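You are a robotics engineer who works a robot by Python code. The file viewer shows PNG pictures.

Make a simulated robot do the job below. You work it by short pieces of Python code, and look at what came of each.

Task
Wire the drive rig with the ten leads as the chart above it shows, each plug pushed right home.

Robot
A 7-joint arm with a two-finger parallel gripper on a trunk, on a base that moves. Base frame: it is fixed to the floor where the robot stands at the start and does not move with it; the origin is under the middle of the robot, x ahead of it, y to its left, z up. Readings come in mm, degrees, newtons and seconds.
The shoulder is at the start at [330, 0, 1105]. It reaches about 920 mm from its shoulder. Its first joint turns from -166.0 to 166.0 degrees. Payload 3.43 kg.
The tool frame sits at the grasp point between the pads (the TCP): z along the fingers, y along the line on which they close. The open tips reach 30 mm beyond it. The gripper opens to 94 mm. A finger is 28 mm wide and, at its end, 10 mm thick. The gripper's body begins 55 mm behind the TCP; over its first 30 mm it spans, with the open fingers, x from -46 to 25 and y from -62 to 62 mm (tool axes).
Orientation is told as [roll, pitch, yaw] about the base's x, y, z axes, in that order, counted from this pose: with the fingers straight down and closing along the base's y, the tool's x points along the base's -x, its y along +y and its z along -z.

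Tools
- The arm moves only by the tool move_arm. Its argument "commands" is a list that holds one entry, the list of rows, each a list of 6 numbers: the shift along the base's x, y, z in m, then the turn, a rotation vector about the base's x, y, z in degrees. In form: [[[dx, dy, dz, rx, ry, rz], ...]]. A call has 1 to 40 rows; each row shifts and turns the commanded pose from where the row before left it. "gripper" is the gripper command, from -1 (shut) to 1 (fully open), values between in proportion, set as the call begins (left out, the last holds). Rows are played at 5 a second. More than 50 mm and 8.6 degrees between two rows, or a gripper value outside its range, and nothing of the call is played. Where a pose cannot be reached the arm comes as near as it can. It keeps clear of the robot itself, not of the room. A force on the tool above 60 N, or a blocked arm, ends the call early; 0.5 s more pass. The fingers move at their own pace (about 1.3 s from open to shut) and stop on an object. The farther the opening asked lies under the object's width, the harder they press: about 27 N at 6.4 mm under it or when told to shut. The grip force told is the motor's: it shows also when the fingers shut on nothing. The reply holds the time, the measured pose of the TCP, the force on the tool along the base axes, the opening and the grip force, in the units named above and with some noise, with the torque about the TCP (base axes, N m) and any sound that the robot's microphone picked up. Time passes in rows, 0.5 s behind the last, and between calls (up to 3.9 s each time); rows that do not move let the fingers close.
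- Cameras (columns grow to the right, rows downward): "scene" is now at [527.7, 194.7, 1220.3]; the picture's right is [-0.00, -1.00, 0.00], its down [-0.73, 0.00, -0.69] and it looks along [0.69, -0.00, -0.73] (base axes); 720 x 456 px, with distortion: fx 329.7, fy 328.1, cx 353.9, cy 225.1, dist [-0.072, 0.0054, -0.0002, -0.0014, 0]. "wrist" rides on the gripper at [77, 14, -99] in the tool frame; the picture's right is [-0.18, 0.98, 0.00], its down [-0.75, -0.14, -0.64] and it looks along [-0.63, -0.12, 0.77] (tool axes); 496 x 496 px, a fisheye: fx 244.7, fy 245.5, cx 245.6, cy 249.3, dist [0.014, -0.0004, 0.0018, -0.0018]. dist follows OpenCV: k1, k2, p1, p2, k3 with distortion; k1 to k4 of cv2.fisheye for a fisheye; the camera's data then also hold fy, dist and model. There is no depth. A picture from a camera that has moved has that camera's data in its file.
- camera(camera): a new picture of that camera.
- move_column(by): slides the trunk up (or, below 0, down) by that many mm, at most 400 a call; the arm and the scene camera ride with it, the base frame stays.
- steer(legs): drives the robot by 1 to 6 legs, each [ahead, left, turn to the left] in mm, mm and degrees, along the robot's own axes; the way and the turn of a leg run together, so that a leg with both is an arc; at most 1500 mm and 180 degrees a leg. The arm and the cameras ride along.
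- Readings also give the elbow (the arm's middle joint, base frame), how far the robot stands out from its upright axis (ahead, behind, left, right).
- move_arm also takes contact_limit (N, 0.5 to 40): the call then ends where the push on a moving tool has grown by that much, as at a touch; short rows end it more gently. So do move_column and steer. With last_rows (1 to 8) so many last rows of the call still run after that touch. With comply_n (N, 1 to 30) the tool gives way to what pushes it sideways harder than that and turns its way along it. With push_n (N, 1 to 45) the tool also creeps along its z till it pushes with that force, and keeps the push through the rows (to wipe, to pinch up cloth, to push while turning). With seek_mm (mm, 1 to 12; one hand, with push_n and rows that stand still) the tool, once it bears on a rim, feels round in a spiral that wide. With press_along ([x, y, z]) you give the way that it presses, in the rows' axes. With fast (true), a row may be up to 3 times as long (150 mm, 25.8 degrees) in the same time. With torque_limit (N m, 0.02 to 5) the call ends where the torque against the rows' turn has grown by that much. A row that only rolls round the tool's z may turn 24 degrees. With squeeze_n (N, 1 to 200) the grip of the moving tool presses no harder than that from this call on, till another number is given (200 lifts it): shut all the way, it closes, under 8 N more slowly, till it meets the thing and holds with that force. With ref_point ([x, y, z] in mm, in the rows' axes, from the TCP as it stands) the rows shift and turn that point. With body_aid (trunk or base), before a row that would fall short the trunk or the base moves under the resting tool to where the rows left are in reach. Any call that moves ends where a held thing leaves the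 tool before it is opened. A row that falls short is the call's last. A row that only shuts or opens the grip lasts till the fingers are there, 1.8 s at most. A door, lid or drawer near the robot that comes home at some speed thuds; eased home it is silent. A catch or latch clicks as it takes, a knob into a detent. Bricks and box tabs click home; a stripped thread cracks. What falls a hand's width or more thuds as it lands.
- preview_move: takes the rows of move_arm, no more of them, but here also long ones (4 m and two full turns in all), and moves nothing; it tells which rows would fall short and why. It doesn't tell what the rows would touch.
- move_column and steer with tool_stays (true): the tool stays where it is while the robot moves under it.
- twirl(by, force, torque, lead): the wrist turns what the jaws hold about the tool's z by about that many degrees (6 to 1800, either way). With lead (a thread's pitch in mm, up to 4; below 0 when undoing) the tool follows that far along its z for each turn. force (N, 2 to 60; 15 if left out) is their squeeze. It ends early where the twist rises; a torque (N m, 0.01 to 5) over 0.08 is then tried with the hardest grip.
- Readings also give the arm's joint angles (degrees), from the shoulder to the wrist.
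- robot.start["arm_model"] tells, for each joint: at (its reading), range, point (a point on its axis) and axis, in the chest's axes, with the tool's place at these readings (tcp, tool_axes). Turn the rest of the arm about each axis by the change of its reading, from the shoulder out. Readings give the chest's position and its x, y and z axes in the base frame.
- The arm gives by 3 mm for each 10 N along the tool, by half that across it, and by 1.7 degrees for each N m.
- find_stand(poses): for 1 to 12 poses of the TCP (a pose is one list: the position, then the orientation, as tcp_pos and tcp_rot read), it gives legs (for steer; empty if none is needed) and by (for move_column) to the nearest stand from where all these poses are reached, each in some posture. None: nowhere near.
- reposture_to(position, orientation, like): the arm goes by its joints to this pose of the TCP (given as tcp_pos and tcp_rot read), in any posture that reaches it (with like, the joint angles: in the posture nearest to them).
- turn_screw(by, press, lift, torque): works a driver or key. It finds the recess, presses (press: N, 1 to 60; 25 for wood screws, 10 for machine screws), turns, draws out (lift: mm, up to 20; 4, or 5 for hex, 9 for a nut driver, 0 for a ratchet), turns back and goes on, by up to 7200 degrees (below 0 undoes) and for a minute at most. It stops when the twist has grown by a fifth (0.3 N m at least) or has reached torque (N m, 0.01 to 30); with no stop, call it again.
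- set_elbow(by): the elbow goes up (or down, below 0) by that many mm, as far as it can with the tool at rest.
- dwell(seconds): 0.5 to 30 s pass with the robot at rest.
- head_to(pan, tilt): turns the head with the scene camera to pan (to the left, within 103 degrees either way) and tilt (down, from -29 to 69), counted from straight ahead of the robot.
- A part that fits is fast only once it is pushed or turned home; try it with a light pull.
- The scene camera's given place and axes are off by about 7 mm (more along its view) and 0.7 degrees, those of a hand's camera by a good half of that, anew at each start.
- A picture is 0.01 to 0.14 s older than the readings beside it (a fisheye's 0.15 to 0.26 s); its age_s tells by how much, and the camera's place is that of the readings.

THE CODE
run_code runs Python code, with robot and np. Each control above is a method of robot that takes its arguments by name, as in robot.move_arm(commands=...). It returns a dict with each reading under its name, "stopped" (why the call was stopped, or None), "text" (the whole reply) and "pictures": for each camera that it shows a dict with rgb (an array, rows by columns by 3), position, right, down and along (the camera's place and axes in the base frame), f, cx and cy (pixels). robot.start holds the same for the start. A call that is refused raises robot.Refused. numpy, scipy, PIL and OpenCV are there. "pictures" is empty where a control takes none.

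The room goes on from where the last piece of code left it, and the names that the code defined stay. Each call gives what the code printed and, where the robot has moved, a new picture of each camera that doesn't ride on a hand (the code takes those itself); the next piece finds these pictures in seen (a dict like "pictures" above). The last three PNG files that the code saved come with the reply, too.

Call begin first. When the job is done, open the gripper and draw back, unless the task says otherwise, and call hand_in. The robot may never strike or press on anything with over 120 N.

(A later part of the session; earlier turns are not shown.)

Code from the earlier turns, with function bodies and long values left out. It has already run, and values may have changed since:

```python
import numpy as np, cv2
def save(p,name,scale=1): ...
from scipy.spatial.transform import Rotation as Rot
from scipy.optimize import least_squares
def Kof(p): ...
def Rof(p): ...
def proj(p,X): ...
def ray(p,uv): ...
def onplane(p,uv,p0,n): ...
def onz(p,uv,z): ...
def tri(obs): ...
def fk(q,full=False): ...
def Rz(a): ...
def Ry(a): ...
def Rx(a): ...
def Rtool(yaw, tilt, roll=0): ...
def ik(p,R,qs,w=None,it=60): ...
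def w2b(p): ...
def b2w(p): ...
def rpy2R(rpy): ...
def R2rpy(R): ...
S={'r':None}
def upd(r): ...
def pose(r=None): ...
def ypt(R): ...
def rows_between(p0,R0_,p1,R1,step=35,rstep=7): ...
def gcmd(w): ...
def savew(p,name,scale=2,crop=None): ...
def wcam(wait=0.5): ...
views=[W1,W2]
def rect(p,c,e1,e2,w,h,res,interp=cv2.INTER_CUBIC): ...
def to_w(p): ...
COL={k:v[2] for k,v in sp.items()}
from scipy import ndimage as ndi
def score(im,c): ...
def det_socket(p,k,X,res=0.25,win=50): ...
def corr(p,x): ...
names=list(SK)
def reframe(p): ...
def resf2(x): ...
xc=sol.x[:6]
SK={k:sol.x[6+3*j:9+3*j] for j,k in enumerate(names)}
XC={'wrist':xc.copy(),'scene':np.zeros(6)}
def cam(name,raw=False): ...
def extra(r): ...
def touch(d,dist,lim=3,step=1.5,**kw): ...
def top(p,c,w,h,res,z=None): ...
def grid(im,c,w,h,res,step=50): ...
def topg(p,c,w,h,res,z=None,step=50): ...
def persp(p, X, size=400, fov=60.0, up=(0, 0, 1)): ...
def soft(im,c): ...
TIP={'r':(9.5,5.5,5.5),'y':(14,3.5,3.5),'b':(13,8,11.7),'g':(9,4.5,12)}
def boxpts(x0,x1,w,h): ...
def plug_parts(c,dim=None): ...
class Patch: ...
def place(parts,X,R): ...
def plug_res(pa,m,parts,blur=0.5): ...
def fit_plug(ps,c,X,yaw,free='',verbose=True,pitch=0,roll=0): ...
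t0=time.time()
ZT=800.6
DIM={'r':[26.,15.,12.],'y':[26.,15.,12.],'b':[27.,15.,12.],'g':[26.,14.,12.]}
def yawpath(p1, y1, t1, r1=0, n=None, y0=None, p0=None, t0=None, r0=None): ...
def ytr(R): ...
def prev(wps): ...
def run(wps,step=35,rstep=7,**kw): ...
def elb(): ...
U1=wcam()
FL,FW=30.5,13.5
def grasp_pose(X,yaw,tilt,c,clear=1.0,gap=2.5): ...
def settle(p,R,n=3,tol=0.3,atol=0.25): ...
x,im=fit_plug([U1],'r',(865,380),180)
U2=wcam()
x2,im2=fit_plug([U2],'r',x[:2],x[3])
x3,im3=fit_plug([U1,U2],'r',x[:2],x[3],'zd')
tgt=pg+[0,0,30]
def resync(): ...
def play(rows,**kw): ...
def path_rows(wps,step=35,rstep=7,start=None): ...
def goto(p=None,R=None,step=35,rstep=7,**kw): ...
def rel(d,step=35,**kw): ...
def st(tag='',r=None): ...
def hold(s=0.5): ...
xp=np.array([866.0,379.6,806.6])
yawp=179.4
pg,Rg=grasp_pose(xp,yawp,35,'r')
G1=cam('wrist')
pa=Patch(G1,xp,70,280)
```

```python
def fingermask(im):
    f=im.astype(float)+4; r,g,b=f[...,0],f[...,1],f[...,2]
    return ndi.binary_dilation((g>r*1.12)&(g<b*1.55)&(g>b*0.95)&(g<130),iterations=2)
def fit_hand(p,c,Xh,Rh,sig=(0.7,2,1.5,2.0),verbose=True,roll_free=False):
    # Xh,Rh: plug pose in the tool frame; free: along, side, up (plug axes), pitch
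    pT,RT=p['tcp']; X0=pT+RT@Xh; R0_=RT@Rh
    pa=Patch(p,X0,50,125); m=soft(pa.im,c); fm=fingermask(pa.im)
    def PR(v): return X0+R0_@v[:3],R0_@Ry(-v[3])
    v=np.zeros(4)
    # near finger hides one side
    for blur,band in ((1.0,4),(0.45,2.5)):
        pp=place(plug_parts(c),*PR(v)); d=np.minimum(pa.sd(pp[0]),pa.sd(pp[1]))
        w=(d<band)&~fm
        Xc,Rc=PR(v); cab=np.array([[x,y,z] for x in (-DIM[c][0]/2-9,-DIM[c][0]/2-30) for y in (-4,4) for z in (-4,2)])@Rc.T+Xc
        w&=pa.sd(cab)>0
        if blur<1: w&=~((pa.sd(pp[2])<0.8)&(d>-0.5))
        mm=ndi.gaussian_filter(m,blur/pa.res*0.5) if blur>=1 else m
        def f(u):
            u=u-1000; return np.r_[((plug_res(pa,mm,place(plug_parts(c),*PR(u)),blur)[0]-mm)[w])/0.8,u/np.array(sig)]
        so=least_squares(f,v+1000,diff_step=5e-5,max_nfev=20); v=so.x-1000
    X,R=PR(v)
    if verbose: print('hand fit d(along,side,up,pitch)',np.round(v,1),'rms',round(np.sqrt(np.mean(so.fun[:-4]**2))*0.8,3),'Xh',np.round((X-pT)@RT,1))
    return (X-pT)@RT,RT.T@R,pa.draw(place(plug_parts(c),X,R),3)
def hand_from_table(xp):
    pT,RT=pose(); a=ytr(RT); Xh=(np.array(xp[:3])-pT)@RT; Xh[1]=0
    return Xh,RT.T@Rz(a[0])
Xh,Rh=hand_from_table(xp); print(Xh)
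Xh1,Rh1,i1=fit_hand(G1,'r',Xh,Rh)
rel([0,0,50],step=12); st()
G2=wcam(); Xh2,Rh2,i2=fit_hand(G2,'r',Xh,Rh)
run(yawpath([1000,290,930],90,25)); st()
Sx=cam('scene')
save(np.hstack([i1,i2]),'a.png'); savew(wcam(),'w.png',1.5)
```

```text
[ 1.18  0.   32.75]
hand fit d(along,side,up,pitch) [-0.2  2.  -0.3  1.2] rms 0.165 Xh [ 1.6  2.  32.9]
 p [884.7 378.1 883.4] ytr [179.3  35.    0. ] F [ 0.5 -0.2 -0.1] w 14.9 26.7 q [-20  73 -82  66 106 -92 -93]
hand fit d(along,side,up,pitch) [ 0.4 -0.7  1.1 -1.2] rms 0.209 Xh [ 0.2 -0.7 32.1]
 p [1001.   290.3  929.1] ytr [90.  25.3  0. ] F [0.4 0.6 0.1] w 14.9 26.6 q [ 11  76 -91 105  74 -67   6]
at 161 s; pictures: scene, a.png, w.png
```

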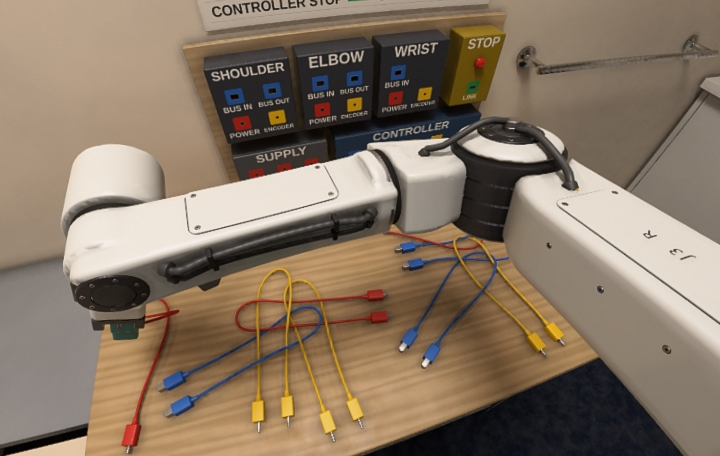

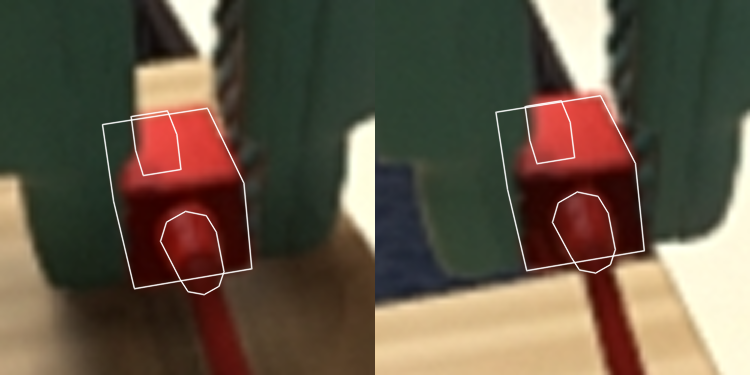

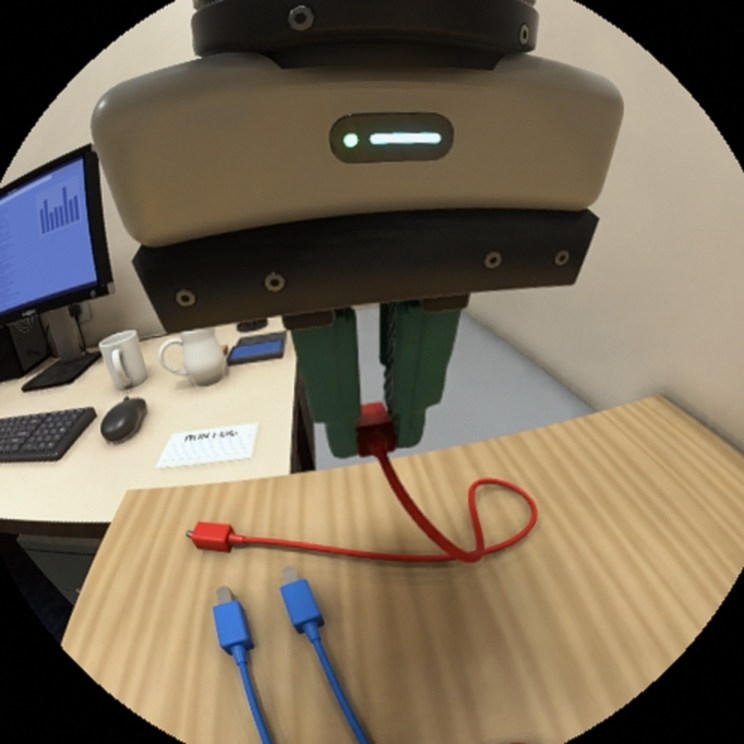

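```python
for p in views[2:12]+[corr(q,np.zeros(6)) for q in ()]:
    pT,RT=p['tcp']; print(np.round((p['position']-pT)@RT,2),np.round(Rot.from_matrix(RT.T@Rof(p)).as_rotvec(degrees=True),2))
print()
c0=None
for d in [(0,0,0),(0,.5,0),(0,.5,0),(0,.5,0),(0,.5,0),(0,-.5,0),(0,-.5,0),(0,-.5,0),(0,-.5,0),(0,0,.5),(0,0,.5),(0,0,.5),(0,0,.5)]:
    r=upd(robot.move_arm(commands=[[list(map(float,w2b(d)/1000))+[0,0,0]]])); hold()
    p=cam('wrist',raw=True)
    if c0 is None: c0=p['position']; t0=pose()[0]; ref=cv2.cvtColor(p['rgb'],cv2.COLOR_RGB2GRAY)
    g=cv2.cvtColor(p['rgb'],cv2.COLOR_RGB2GRAY)
    sh=cv2.phaseCorrelate(ref[20:170,130:380].astype(np.float32),g[20:170,130:380].astype(np.float32),cv2.createHanningWindow((250,150),cv2.CV_32F))[0]
    print(d,'tcp',pose()[0]-t0,'cam',p['position']-c0,'img',np.round(sh,2))
S['cmd']=(S['cmd'][0]+[0,0,2],S['cmd'][1])
```

```text
[ 75.86  14.24 -99.19] [-28.96 -34.83  96.03]
[ 76.81  12.67 -99.28] [-28.98 -35.    96.  ]
[ 76.02  14.51 -98.86] [-29.03 -34.91  96.04]
[ 77.5   14.62 -98.45] [-29.04 -34.87  96.14]
[ 77.88  13.71 -97.87] [-29.12 -34.91  96.07]
[  76.26   15.13 -100.6 ] [-29.08 -35.    95.95]
[ 77.89  14.64 -97.85] [-28.88 -34.96  95.95]
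[ 76.63  13.12 -97.53] [-29.04 -34.78  96.04]
[ 76.79  15.36 -99.43] [-28.95 -34.87  96.06]
[ 77.67  14.42 -96.78] [-29.19 -34.86  96.05]

(0, 0, 0) tcp [0. 0. 0.] cam [0. 0. 0.] img [-0.  0.]
(0, 0.5, 0) tcp [0. 0. 0.] cam [0. 0. 0.] img [-0.03 -0.04]
(0, 0.5, 0) tcp [0.22 0.05 0.5 ] cam [1.26 0.1  0.7 ] img [ 0.23 -0.38]
(0, 0.5, 0) tcp [-0.18  2.21  0.7 ] cam [-0.14 -0.17  1.8 ] img [-0.82 -0.95]
(0, 0.5, 0) tcp [-0.14  2.81  1.1 ] cam [-0.35  2.35  0.4 ] img [-1.38 -1.95]
(0, -0.5, 0) tcp [-1.27  2.37  1.6 ] cam [-1.02  0.87 -0.1 ] img [-1.35 -1.19]
(0, -0.5, 0) tcp [-0.54  1.57  0.9 ] cam [-1.36  0.33 -0.8 ] img [-1.27 -0.24]
(0, -0.5, 0) tcp [-0.54  1.57  0.9 ] cam [-1.36  0.33 -0.7 ] img [-1.23 -0.26]
(0, -0.5, 0) tcp [-1.31 -0.3   1.3 ] cam [-0.74 -1.77  0.5 ] img [-1.61  0.39]
(0, 0, 0.5) tcp [-1.19  1.01  2.5 ] cam [-1.45 -0.88  1.2 ] img [-1.53  0.01]
(0, 0, 0.5) tcp [-1.19  1.01  2.5 ] cam [-1.45 -0.88  1.2 ] img [-1.56  0.05]
(0, 0, 0.5) tcp [-0.39  0.92  3.3 ] cam [-1.21 -0.73  1.7 ] img [-1.5  -0.37]
(0, 0, 0.5) tcp [-0.17  0.97  3.8 ] cam [-0.19 -0.78  2.8 ] img [-1.52 -0.61]
at 173 s; pictures: scene
```

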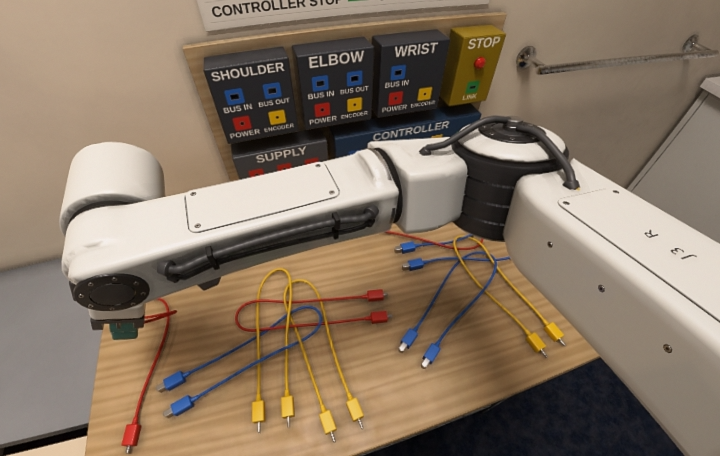

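```python
allv=[(p,True) for p in views]
hp=np.mean([(p['position']-p['tcp'][0])@p['tcp'][1] for p in views],0)
hR=Rot.from_matrix([p['tcp'][1].T@Rof(p) for p in views]).mean().as_matrix()
print(hp,hR); HPn,HRn=np.array([77.,14.1,-98.9]),hR
HP=HPn+HRn@xc[:3]; HR=HRn@Rot.from_rotvec(np.radians(xc[3:])).as_matrix(); print(HP)
def set_tcp(p,pT,RT):
    q=dict(p); q['tcp']=(pT,RT); q['position']=pT+RT@HP; q['right'],q['down'],q['along']=(RT@HR).T; return q
def cam(name,raw=False):
    r=robot.camera(camera=name); p=to_w(r['pictures'][name]); p['name']=name; p['tcp']=pose()
    if raw: return p
    if name=='scene': return corr(p,XC['scene'])
    Rc=Rof(p)@HRn.T; pc=p['position']-Rc@HPn; pT,RT=p['tcp']
    Rm=Rot.from_matrix([Rc,RT]).mean().as_matrix()
    return set_tcp(p,(pc+pT)/2,Rm)
USED=set()
def locate(p,verbose=True,skip=()):
    # refine the hand's pose from the free sockets in view
    pT,RT=p['tcp']; ob=[]
    for k in names:
        if k in USED or k in skip: continue
        if np.linalg.norm(SK[k]-p['position'])>330 or (SK[k]-p['position'])@p['along']<0: continue
        d=det_socket(p,k,SK[k])
        if d is not None:
            uv=(d[0]+d[1])/2
            if np.linalg.norm(uv-proj(p,SK[k])[0])<7: ob.append((k,uv))
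    if not ob: print('no sockets seen'); return p
    X=np.array([SK[k] for k,_ in ob]); U=np.array([u for _,u in ob])
    def mk(v): return set_tcp(p,pT+v[:3],Rot.from_rotvec(v[3:],degrees=True).as_matrix()@RT)
    so=least_squares(lambda v:np.r_[(proj(mk(v),X)-U).ravel()/0.15,v[:3]/0.8,v[3:]/0.12],np.zeros(6),loss='soft_l1')
    if verbose: print('locate',[k for k,_ in ob],'d',np.round(so.x,2),'rms px',round(np.sqrt(np.mean(so.fun[:-6]**2))*0.15,2))
    return mk(so.x)
def tcp_for(k,c,Xh,Rh,gap,roll=0):
    # TCP pose that puts the plug's tip gap mm before the socket's face
    Rp=Rx(roll); RT=Rp@Rh.T; Xp=SK[k]-np.array([gap+TIP[c][0]+DIM[c][0]/2,0,0])
    return Xp-RT@Xh,RT
def tip_of(p,c,Xh,Rh):
    pT,RT=p['tcp']; return pT+RT@(Xh+Rh@[DIM[c][0]/2+TIP[c][0],0,0])
G3=wcam(); Xh3,Rh3,i3=fit_hand(G3,'r',Xh,Rh)
pA,RA=tcp_for('A','r',Xh,Rh,30)
run(yawpath([1120,190,930],20,33)+[(pA+[-10,10,20],RA),(pA,RA)]); st()
G4=locate(wcam()); Xh4,Rh4,i4=fit_hand(G4,'r',Xh,Rh)
print('tip-socket',tip_of(G4,'r',Xh4,Rh4)-SK['A'])
save(np.hstack([i3,i4]),'a.png'); savew(G4,'w.png',1.5)
```

```text
[ 76.83  14.62 -98.65] [[-0.18 -0.75 -0.63]
 [ 0.98 -0.14 -0.12]
 [-0.   -0.64  0.77]]
[  80.39   13.   -102.12]
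hand fit d(along,side,up,pitch) [ 0.8  0.2  0.1 -3.3] rms 0.292 Xh [ 0.5  0.2 33.1]
 p [1204.   101.7  917.1] ytr [-0.2 35.2 -0.1] F [-0.3 -0.   0.2] w 14.9 27.2 q [ 21  67 -90  92  33 -81  75]
locate ['ELenc', 'C', 'BUS'] d [-0.14 -0.   -0.08  0.04 -0.04 -0.02] rms px 0.03
hand fit d(along,side,up,pitch) [-0.9  0.4  3.6 15.2] rms 0.204 Xh [-0.2  0.4 29.3]
tip-socket [-32.47   0.31  11.09]
at 178 s; pictures: scene, a.png, w.png
```

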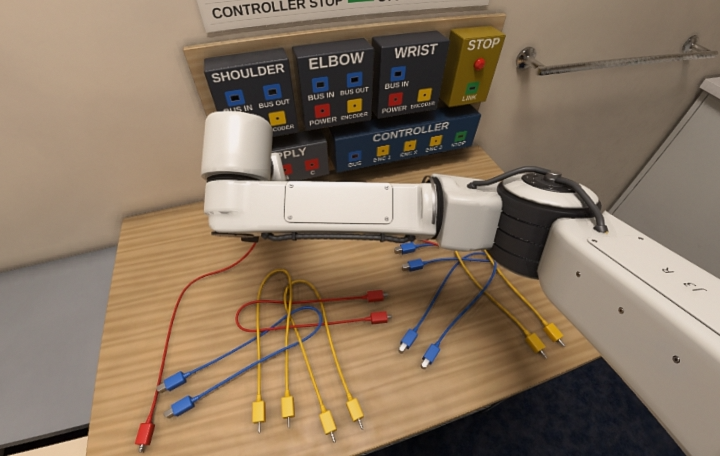

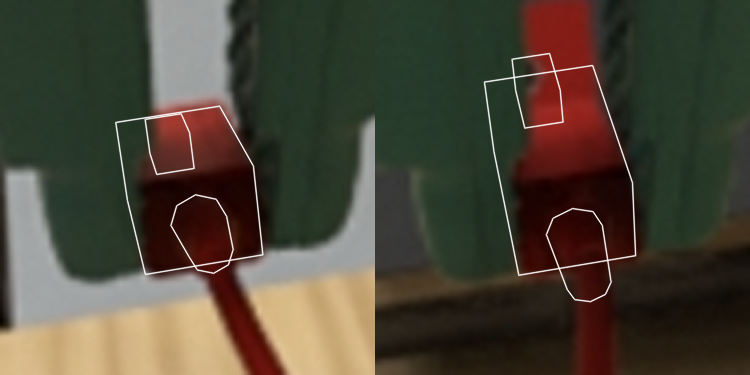

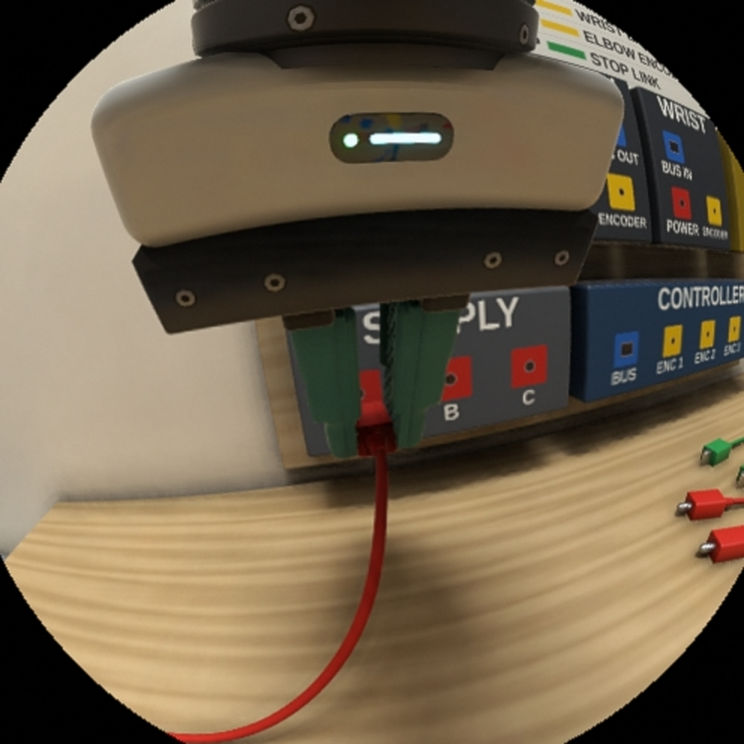

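```python
Xh=np.array([1.0,0.3,32.8])
def tipnow(c,k):
    pT,RT=pose(); return np.round(pT+RT@(Xh+Rh@[DIM[c][0]/2+TIP[c][0],0,0])-SK[k],1)
e=tip_of(G4,'r',Xh,Rh)-SK['A']; print(e)
rel(np.array([-8,0,0])-e,step=8); G5=locate(wcam()); e=tip_of(G5,'r',Xh,Rh)-SK['A']; print(e); st()
rel([3,-e[1],-e[2]]); 
for i in range(8):
    r=touch([1,0,0],2,lim=4,step=1); hold(); print(tipnow('r','A'),b2w(S['r']['mean force']),S['extra'])
    if r['stopped']: break
G6=locate(cam('wrist')); print(tip_of(G6,'r',Xh,Rh)-SK['A'])
save(persp(G6,SK['A']-[20,0,0],500,70),'a.png')
```

```text
[-30.62   0.18   1.64]
locate ['ELenc', 'B', 'C', 'BUS'] d [ 0.74 -0.29  0.08  0.08  0.04  0.  ] rms px 0.08
[-7.04  0.64  0.57]
 p [1226.8  101.5  914.7] ytr [-0.3 35.2 -0.1] F [-0.1  0.2 -0.2] w 14.9 27.2 q [ 19  68 -89  86  35 -78  73]
[-3.2  0.7 -0.6] [-0.01  0.35  0.12] 
  >> stopped in row 2: touch
[-0.7  1.2 -0.8] [-0.63  0.54  0.29] stopped in row 2: the force on the tool changed by as much as was asked; the commanded pose now lies on the row's line, as far along as the tool got
locate ['ELout', 'ELenc', 'B', 'C', 'BUS', 'ENC1'] d [-0.61 -0.79 -0.47  0.05 -0.01 -0.05] rms px 0.03
[-1.34  0.46 -1.81]
at 183 s; pictures: scene, a.png
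```

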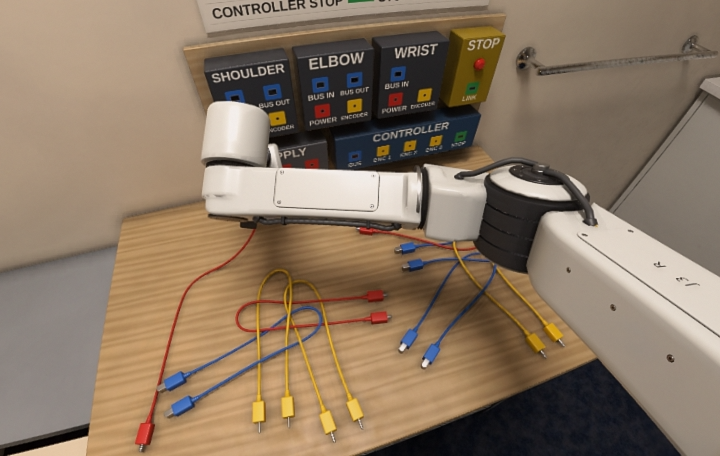

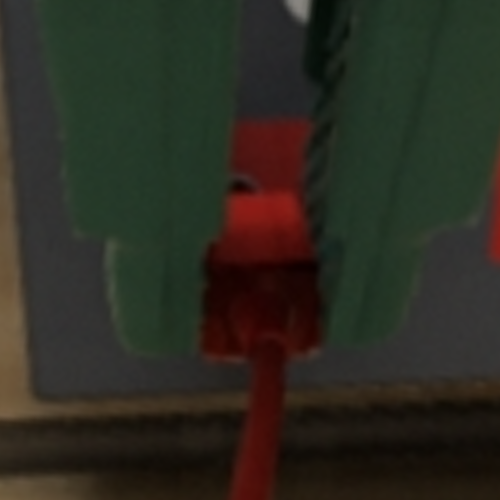

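```python
rel([-1,-0.4,1.8]); G6=locate(wcam()); e=tip_of(G6,'r',Xh,Rh)-SK['A']; print(e)
r=play([[0]*6]*5,push_n=15,seek_mm=3,press_along=[float(v) for v in w2b([1,0,0])]); print(r['text'])
hold(); st()
G7=locate(cam('wrist')); print(tip_of(G7,'r',Xh,Rh)-SK['A'])
save(persp(G7,SK['A']-[20,0,0],500,70),'a.png')
```

```text
locate ['ELout', 'ELenc', 'B', 'C', 'BUS', 'ENC1'] d [ 0.2   0.4  -0.76  0.04 -0.   -0.03] rms px 0.04
[-1.85  0.66  0.18]
  >> the tool went since the first touch: [8.1, 2.4, 2.6] | heard: snap | stopped in row 5: it sank and bears again, or is held from two sides; the commanded pose is now the measured one
time: 188.0
tcp_pos: [1184.3, 393.8, 918.4]
tcp_rot: [-0.8, -30.9, 13.9]
force: [-2.6, -0.4, 1.6]
mean force: [-6.83, -2.17, 1.59]
torque: [0.01, -0.01, 0.0]
grip_width: 14.9
grip_force: 26.6
joint angles: [15.4, 70.1, -86.3, 79.6, 41.0, -78.0, 68.2]
elbow: [928.5, 67.3, 1077.6]
joints allow a turn about the tool's z of: [140.0, -260.0]
the tool went since the first touch: [8.1, 2.4, 2.6]
trunk travel left (down, up): [-396.0, 214.0]
robot x, y, heading: [256.7, -55.5, 15.4]
stands out: [1039.0, 450.0, 335.0, 346.0]
chest position: [577.6, 30.8, 1201.4]
chest axes: [[0.9652, 0.2615, -0.0001], [-0.2615, 0.9652, -0.0001], [0.0001, 0.0001, 1.0]]
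head pan, tilt: [-18.1, 49.9]
heard: snap
stopped in row 5: it sank and bears again, or is held from two sides; the commanded pose is now the measured one
 p [1244.   101.   918.4] ytr [-0.3 30.9 -0.7] F [-2.1 -0.3  1.1] w 14.9 27.2 q [ 15  70 -86  80  41 -78  68]
locate ['ELout', 'ELenc', 'B', 'C', 'BUS', 'ENC1'] d [ 0.17 -0.25  0.11  0.01 -0.01 -0.06] rms px 0.04
[7.51 0.6  0.59]
at 189 s; pictures: scene, a.png
```

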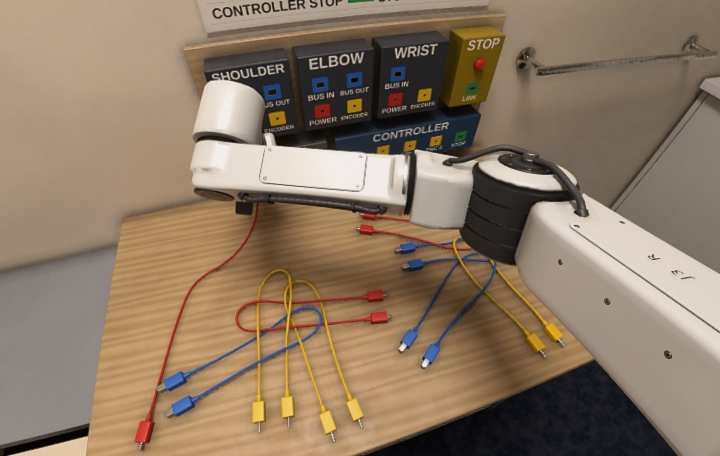

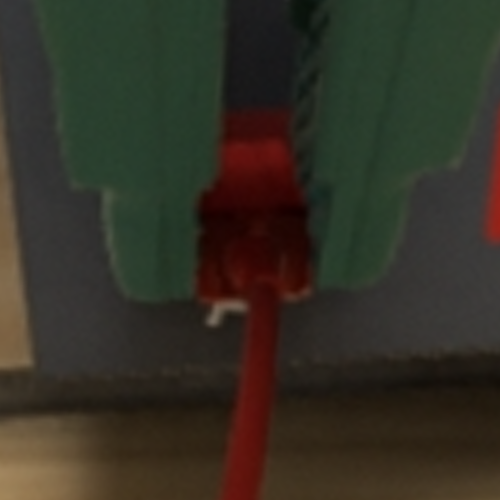

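```python
r=touch([1,0,0],6,lim=12,step=0.7); hold(); st(); print(tipnow('r','A'))
G8=locate(cam('wrist')); print(tip_of(G8,'r',Xh,Rh)-SK['A'])
F=b2w(S['r']['mean force']); 
if F[0]<-5: rel([max(F[0]+3,-15)*0.15,0,0]); hold(); st()
play([[0]*6]*2,gripper=gcmd(28)); st()
USED.add('A')
rel([-25,0,36],step=12); st()
goto([1205,40,975],Rtool(35,15)); st()
C1=locate(wcam())
def seated(k,c,gap=0,roll=0): return place(plug_parts(c),SK[k]-[gap+DIM[c][0]/2,0,0],Rx(roll))
pa=Patch(C1,SK['A']-[13,0,0],60,240); save(np.hstack([cv2.resize(pa.im,None,fx=2,fy=2),pa.draw(seated('A','r')[:2])]),'a.png'); savew(C1,'w.png',1.5)
```

```text
>> stopped in row 8: touch
 p [1243.8  100.9  918.1] ytr [-0.2 31.3 -0.4] F [-3.4  0.5  2.2] w 14.9 26.9 q [ 16  70 -86  80  40 -78  68]
[ 7.5 -0.2  0.7]
locate ['ELout', 'ELenc', 'B', 'C', 'BUS', 'ENC1'] d [ 0.16  0.88  0.04 -0.42  0.65 -0.1 ] rms px 0.07
[7.2  0.71 0.67]
 p [1245.1  101.4  916.6] ytr [-0.  30.8 -0.6] F [-1.5  0.   1.1] w 27.4 0.0 q [ 15  70 -86  79  41 -78  68]
 p [1220.   100.7  953.1] ytr [-0.  30.9 -0.6] F [-0.5  0.4  0.8] w 27.4 0.1 q [ 18  71 -84  88  41 -85  70]
 p [1204.2   40.7  974.7] ytr [35.1 15.7  0. ] F [-0.6  1.   0. ] w 27.4 0.0 q [ 26  78 -81  88  70 -85  26]
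locate ['ELenc', 'C', 'BUS', 'ENC1'] d [ 0.51 -0.45 -0.06 -0.05 -0.03 -0.07] rms px 0.07
at 196 s; pictures: scene, a.png, w.png
```

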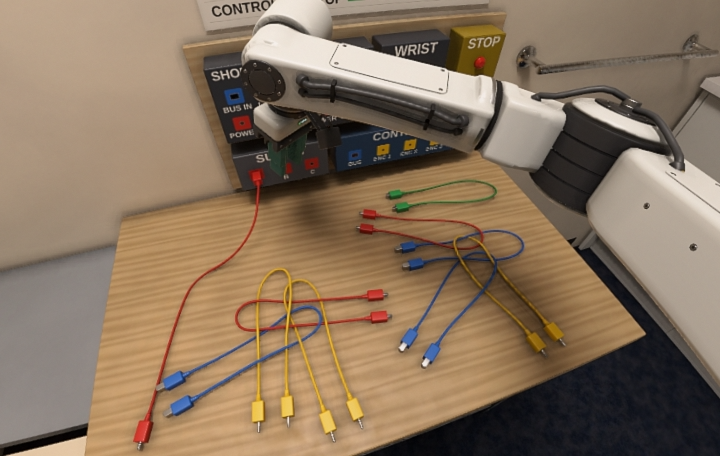

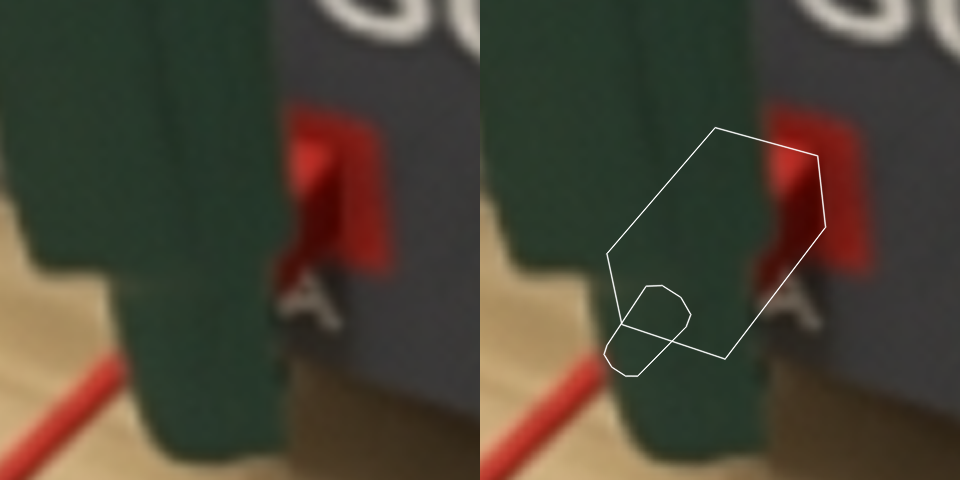

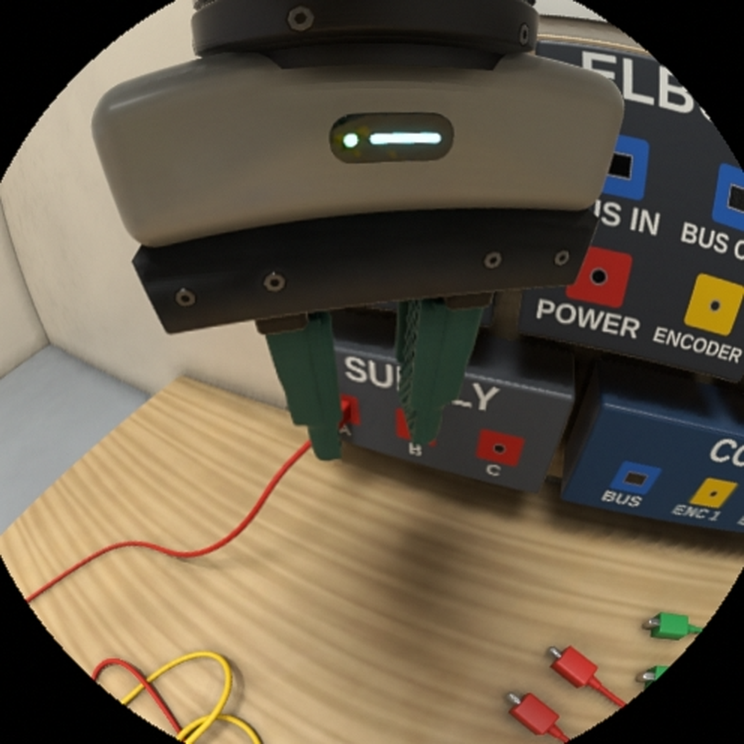

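```python
def corners(x,y,z): return np.array([[a,b,c] for a in x for b in y for c in z],float)
BODY=np.r_[corners((-46,25),(-62,62),(-55,-130)),corners((-45,45),(-45,45),(-130,-160))]
CAMB=HP+corners((-18,18),(-18,18),(-25,8))@HR.T
def clearance(p,R):
    P=p+np.r_[BODY,CAMB]@R.T; wz=p-205*R[:,2]
    return min(1275-P[:,0].max(),1275-wz[0]-70),min(P[:,2].min()-801,wz[2]-801-70)
def run(wps,step=35,rstep=7,minclear=8,**kw):
    rows=path_rows(wps,step,rstep); p,R=S['cmd']
    for w in rows:
        p=p+b2w(w[:3])*1000; R=Rot.from_rotvec(b2w(w[3:]),degrees=True).as_matrix()@R
        c=clearance(p,R)
        if min(c)<minclear: raise RuntimeError('too near %s at %s %s'%(c,p,ytr(R)))
    return play(rows,**kw)
goto([1150,70,960],Rtool(45,10))
run(yawpath([1130,90,940],180,0)); st()
goto([1150,100,925],Rtool(180,-3)); st(); print(clearance(*pose()))
C1=locate(wcam())
pa=Patch(C1,SK['A']-[13,0,0],60,240); save(np.hstack([cv2.resize(pa.im,None,fx=2,fy=2),pa.draw(seated('A','r')[:2])]),'a.png'); savew(C1,'w.png',1.5)
```

```text
p [1128.7   90.9  941.6] ytr [180.2   0.2   0.4] F [-0.2 -0.4 -1. ] w 27.4 0.2 q [  20   82  -90   90   82  -90 -109]
 p [1148.4  101.   926.8] ytr [180.   -3.   -0.1] F [ 0.6 -0.2 -0.2] w 27.4 0.0 q [  18   82  -92   86   79  -87 -110]
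(np.float64(19.41473621369937), np.float64(178.20902470921055))
no sockets seen
at 202 s; pictures: scene, a.png, w.png
```

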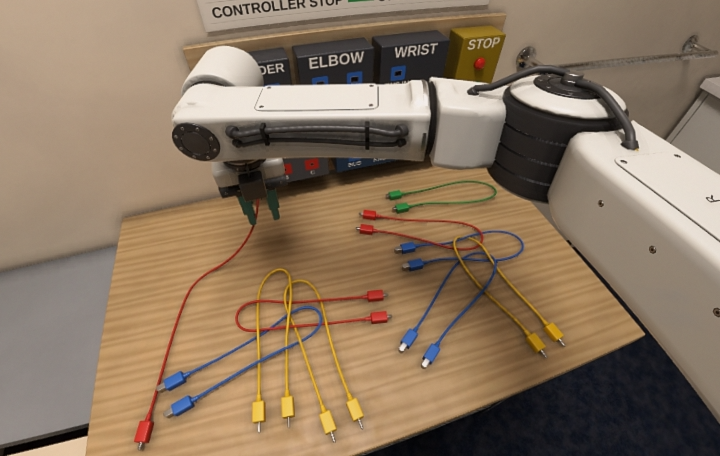

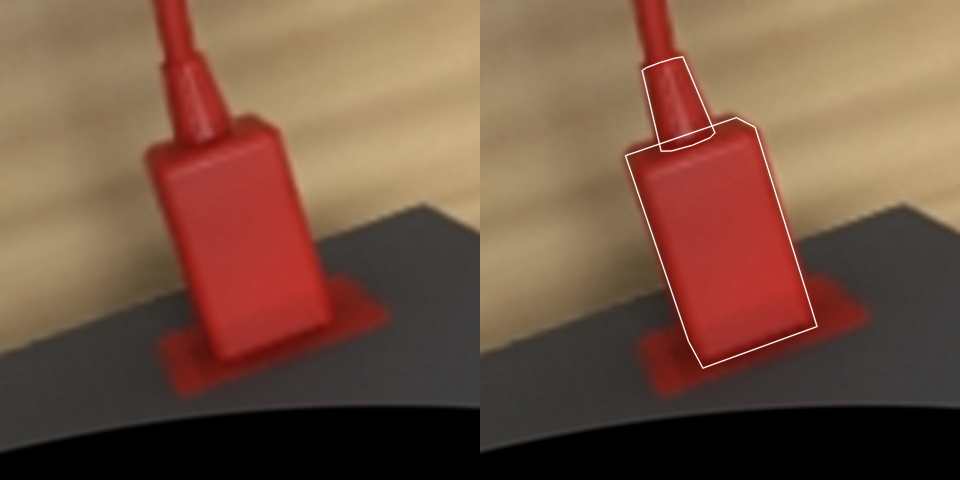

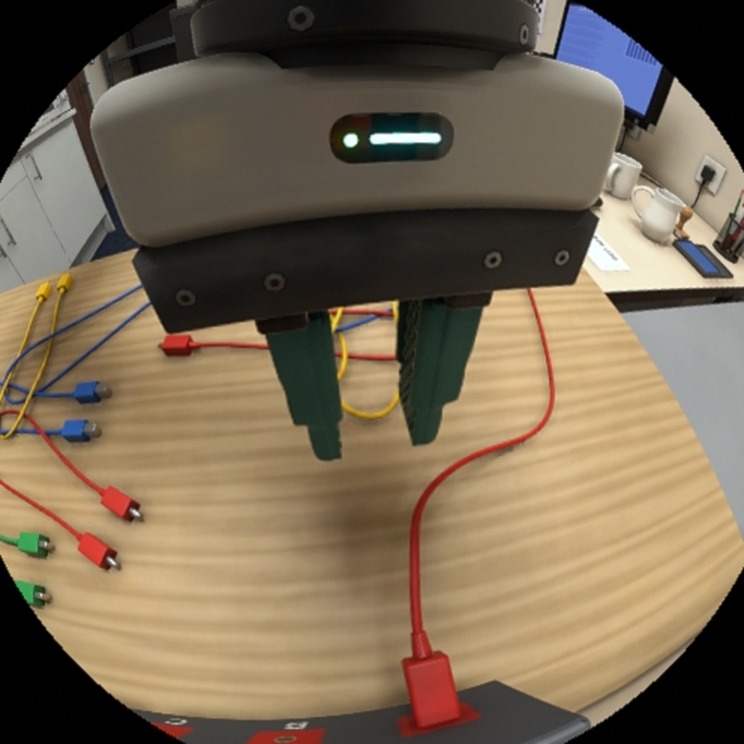

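```python
def square(k): return SK[k]+np.array([[0,y,z] for y in (-13.1,13.1) for z in (-13.1,13.1)])
pa=Patch(C1,SK['A']-[13,0,0],50,250); save(np.hstack([pa.draw([],2),pa.draw(seated('A','r')[:2]+[square('A')])]),'a.png')
PARK=([1000,-380,1000],Rtool(60,0))
run(yawpath([1060,0,1000],120,0)); run(yawpath(PARK[0],60,0)); st(); print(elb())
SC=cam('scene',raw=True)
ob=[]
for k in names:
    if k in USED: continue
    X=onplane(SC,proj(SC,SK[k]+[0,10,3]),[1275,0,0],[1,0,0])[0]
    im=rect(SC,X,[0,-1,0],[0,0,-1],44,44,0.5); s=score(im,COL[k]); m=s>(np.percentile(s,90)+np.percentile(s,30))/2
    lab,n=ndi.label(m); m=ndi.binary_fill_holes(lab==np.argmax(ndi.sum(m,lab,range(1,n+1)))+1); cy,cx=ndi.center_of_mass(m)
    Xq=X+np.array([0,-(cx-43.5)*.5,-(cy-43.5)*.5])
    if 500<m.sum()/4<900: ob.append((SK[k],proj(SC,Xq)[0])); print(k,Xq-SK[k],m.sum()/4)
save(SC,'b.png',2)
```

```text
p [ 997.  -382.6 1001.4] ytr [59.7  0.5  0.3] F [ 0.2 -0.4  0.5] w 27.4 0.1 q [ 82  84 -85 112  86 -96 -29]
[ 663. -468. 1169.]
SHin [ 0.    8.22 -2.07] 692.75
SHout [ 0.    8.29 -1.69] 692.0
ELin [ 0.    8.98 -1.29] 696.0
ELout [ 0.    9.57 -0.92] 701.0
WRin [ 0.   10.59 -0.59] 695.5
SHpow [ 0.    8.67 -2.06] 672.0
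SHenc [ 0.    8.57 -1.61] 659.75
ELpow [ 0.    9.03 -1.17] 663.75
ELenc [ 0.    9.69 -0.88] 651.75
WRpow [ 0.   10.78 -0.22] 672.25
WRenc [ 0.   11.54  0.26] 659.25
LINK [ 0.   13.5   0.64] 669.25
B [ 0.    9.13 -1.76] 688.5
C [ 0.    9.15 -0.99] 677.75
BUS [0.   9.94 0.07] 750.5
ENC1 [ 0.   10.55  0.13] 664.25
ENC2 [ 0.   11.42  0.79] 673.0
ENC3 [ 0.   12.29  1.21] 671.0
STOP [ 0.   13.55  1.95] 720.0
at 207 s; pictures: scene, a.png, b.png
```

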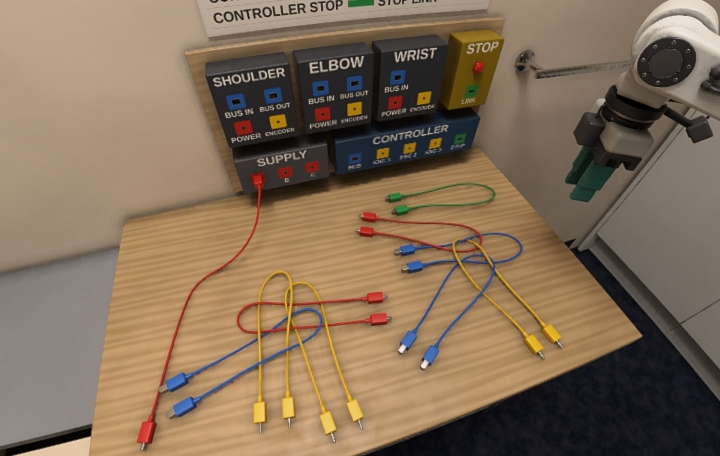

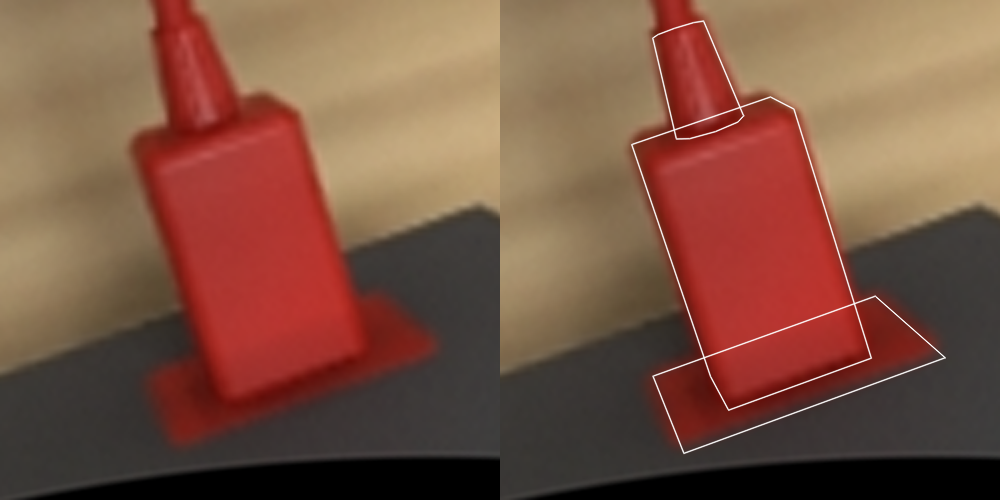

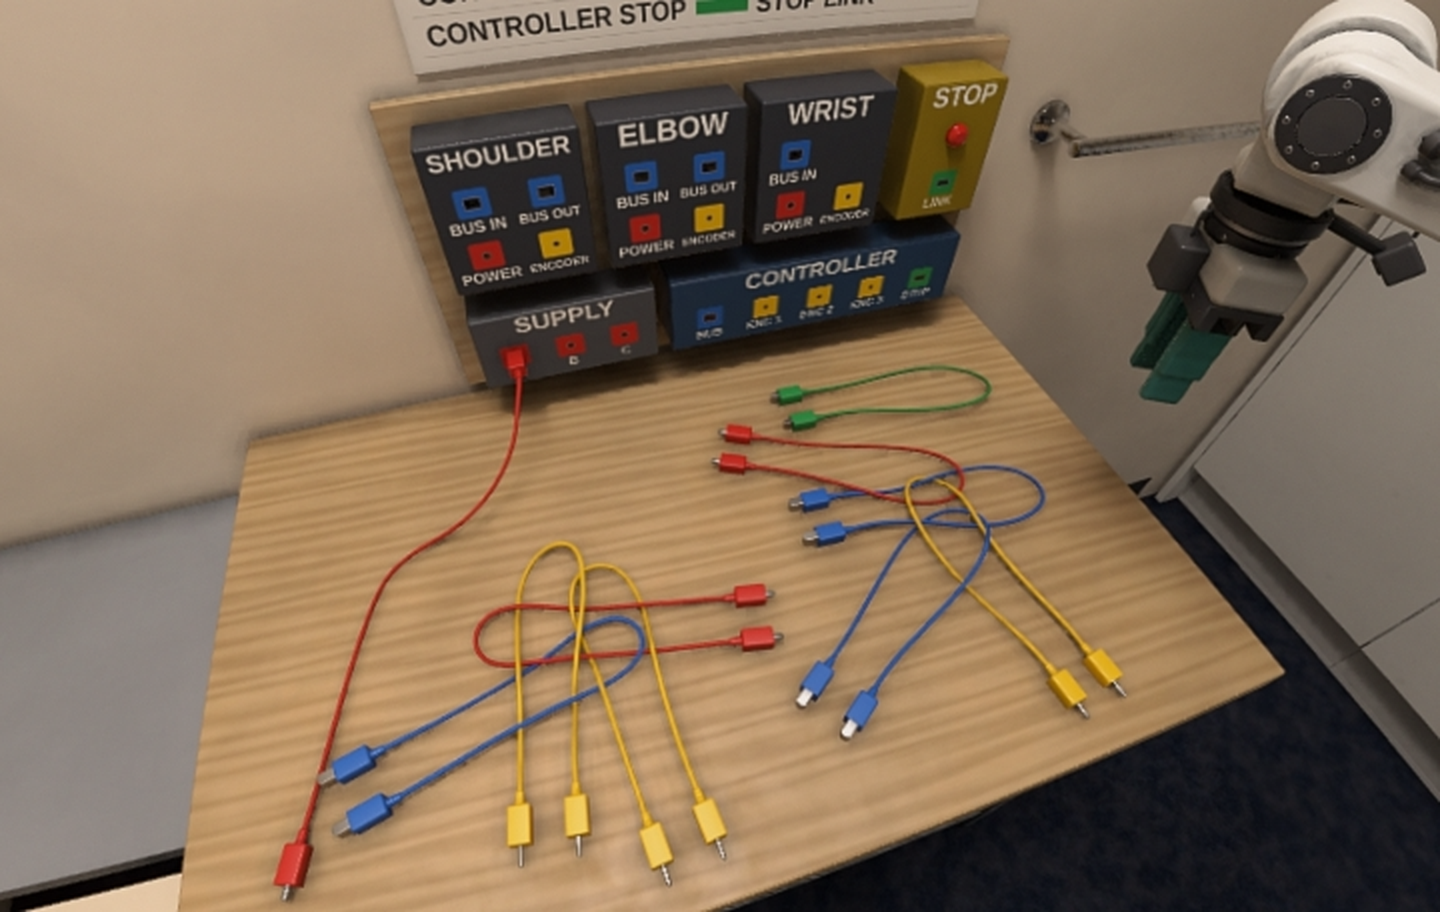

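```python
ob2=ob+[(np.array(X),np.array(uv)/2-.25) for X,uv in [((1142.2,-83.4,806.6),(732,463)),((1035.8,-142.5,806.6),(830,533)),((1175.8,-172.5,806.6),(802,420)),((998.4,-48.8,806.6),(751,595))]]
Xo=np.array([o[0] for o in ob2]); Uo=np.array([o[1] for o in ob2])
so=least_squares(lambda x:np.r_[(proj(corr(SC,x),Xo)-Uo).ravel()/0.3,x[:3]/7,x[3:]/0.7],np.zeros(6)); print(so.x,np.sqrt(np.mean(so.fun[:-6]**2))*.3)
XC['scene']=so.x
def bench(name='m.png',p=None):
    p=p or cam('scene'); save(topg(p,(1045,-25),880,540,0.75),name); return p
r=upd(robot.head_to(pan=-12,tilt=56)); resync()
M1=bench()
```

```text
[ 0.68 -0.69 -2.65  0.05  0.63  0.53] 0.21273289108663818
at 208 s; pictures: scene, m.png
```

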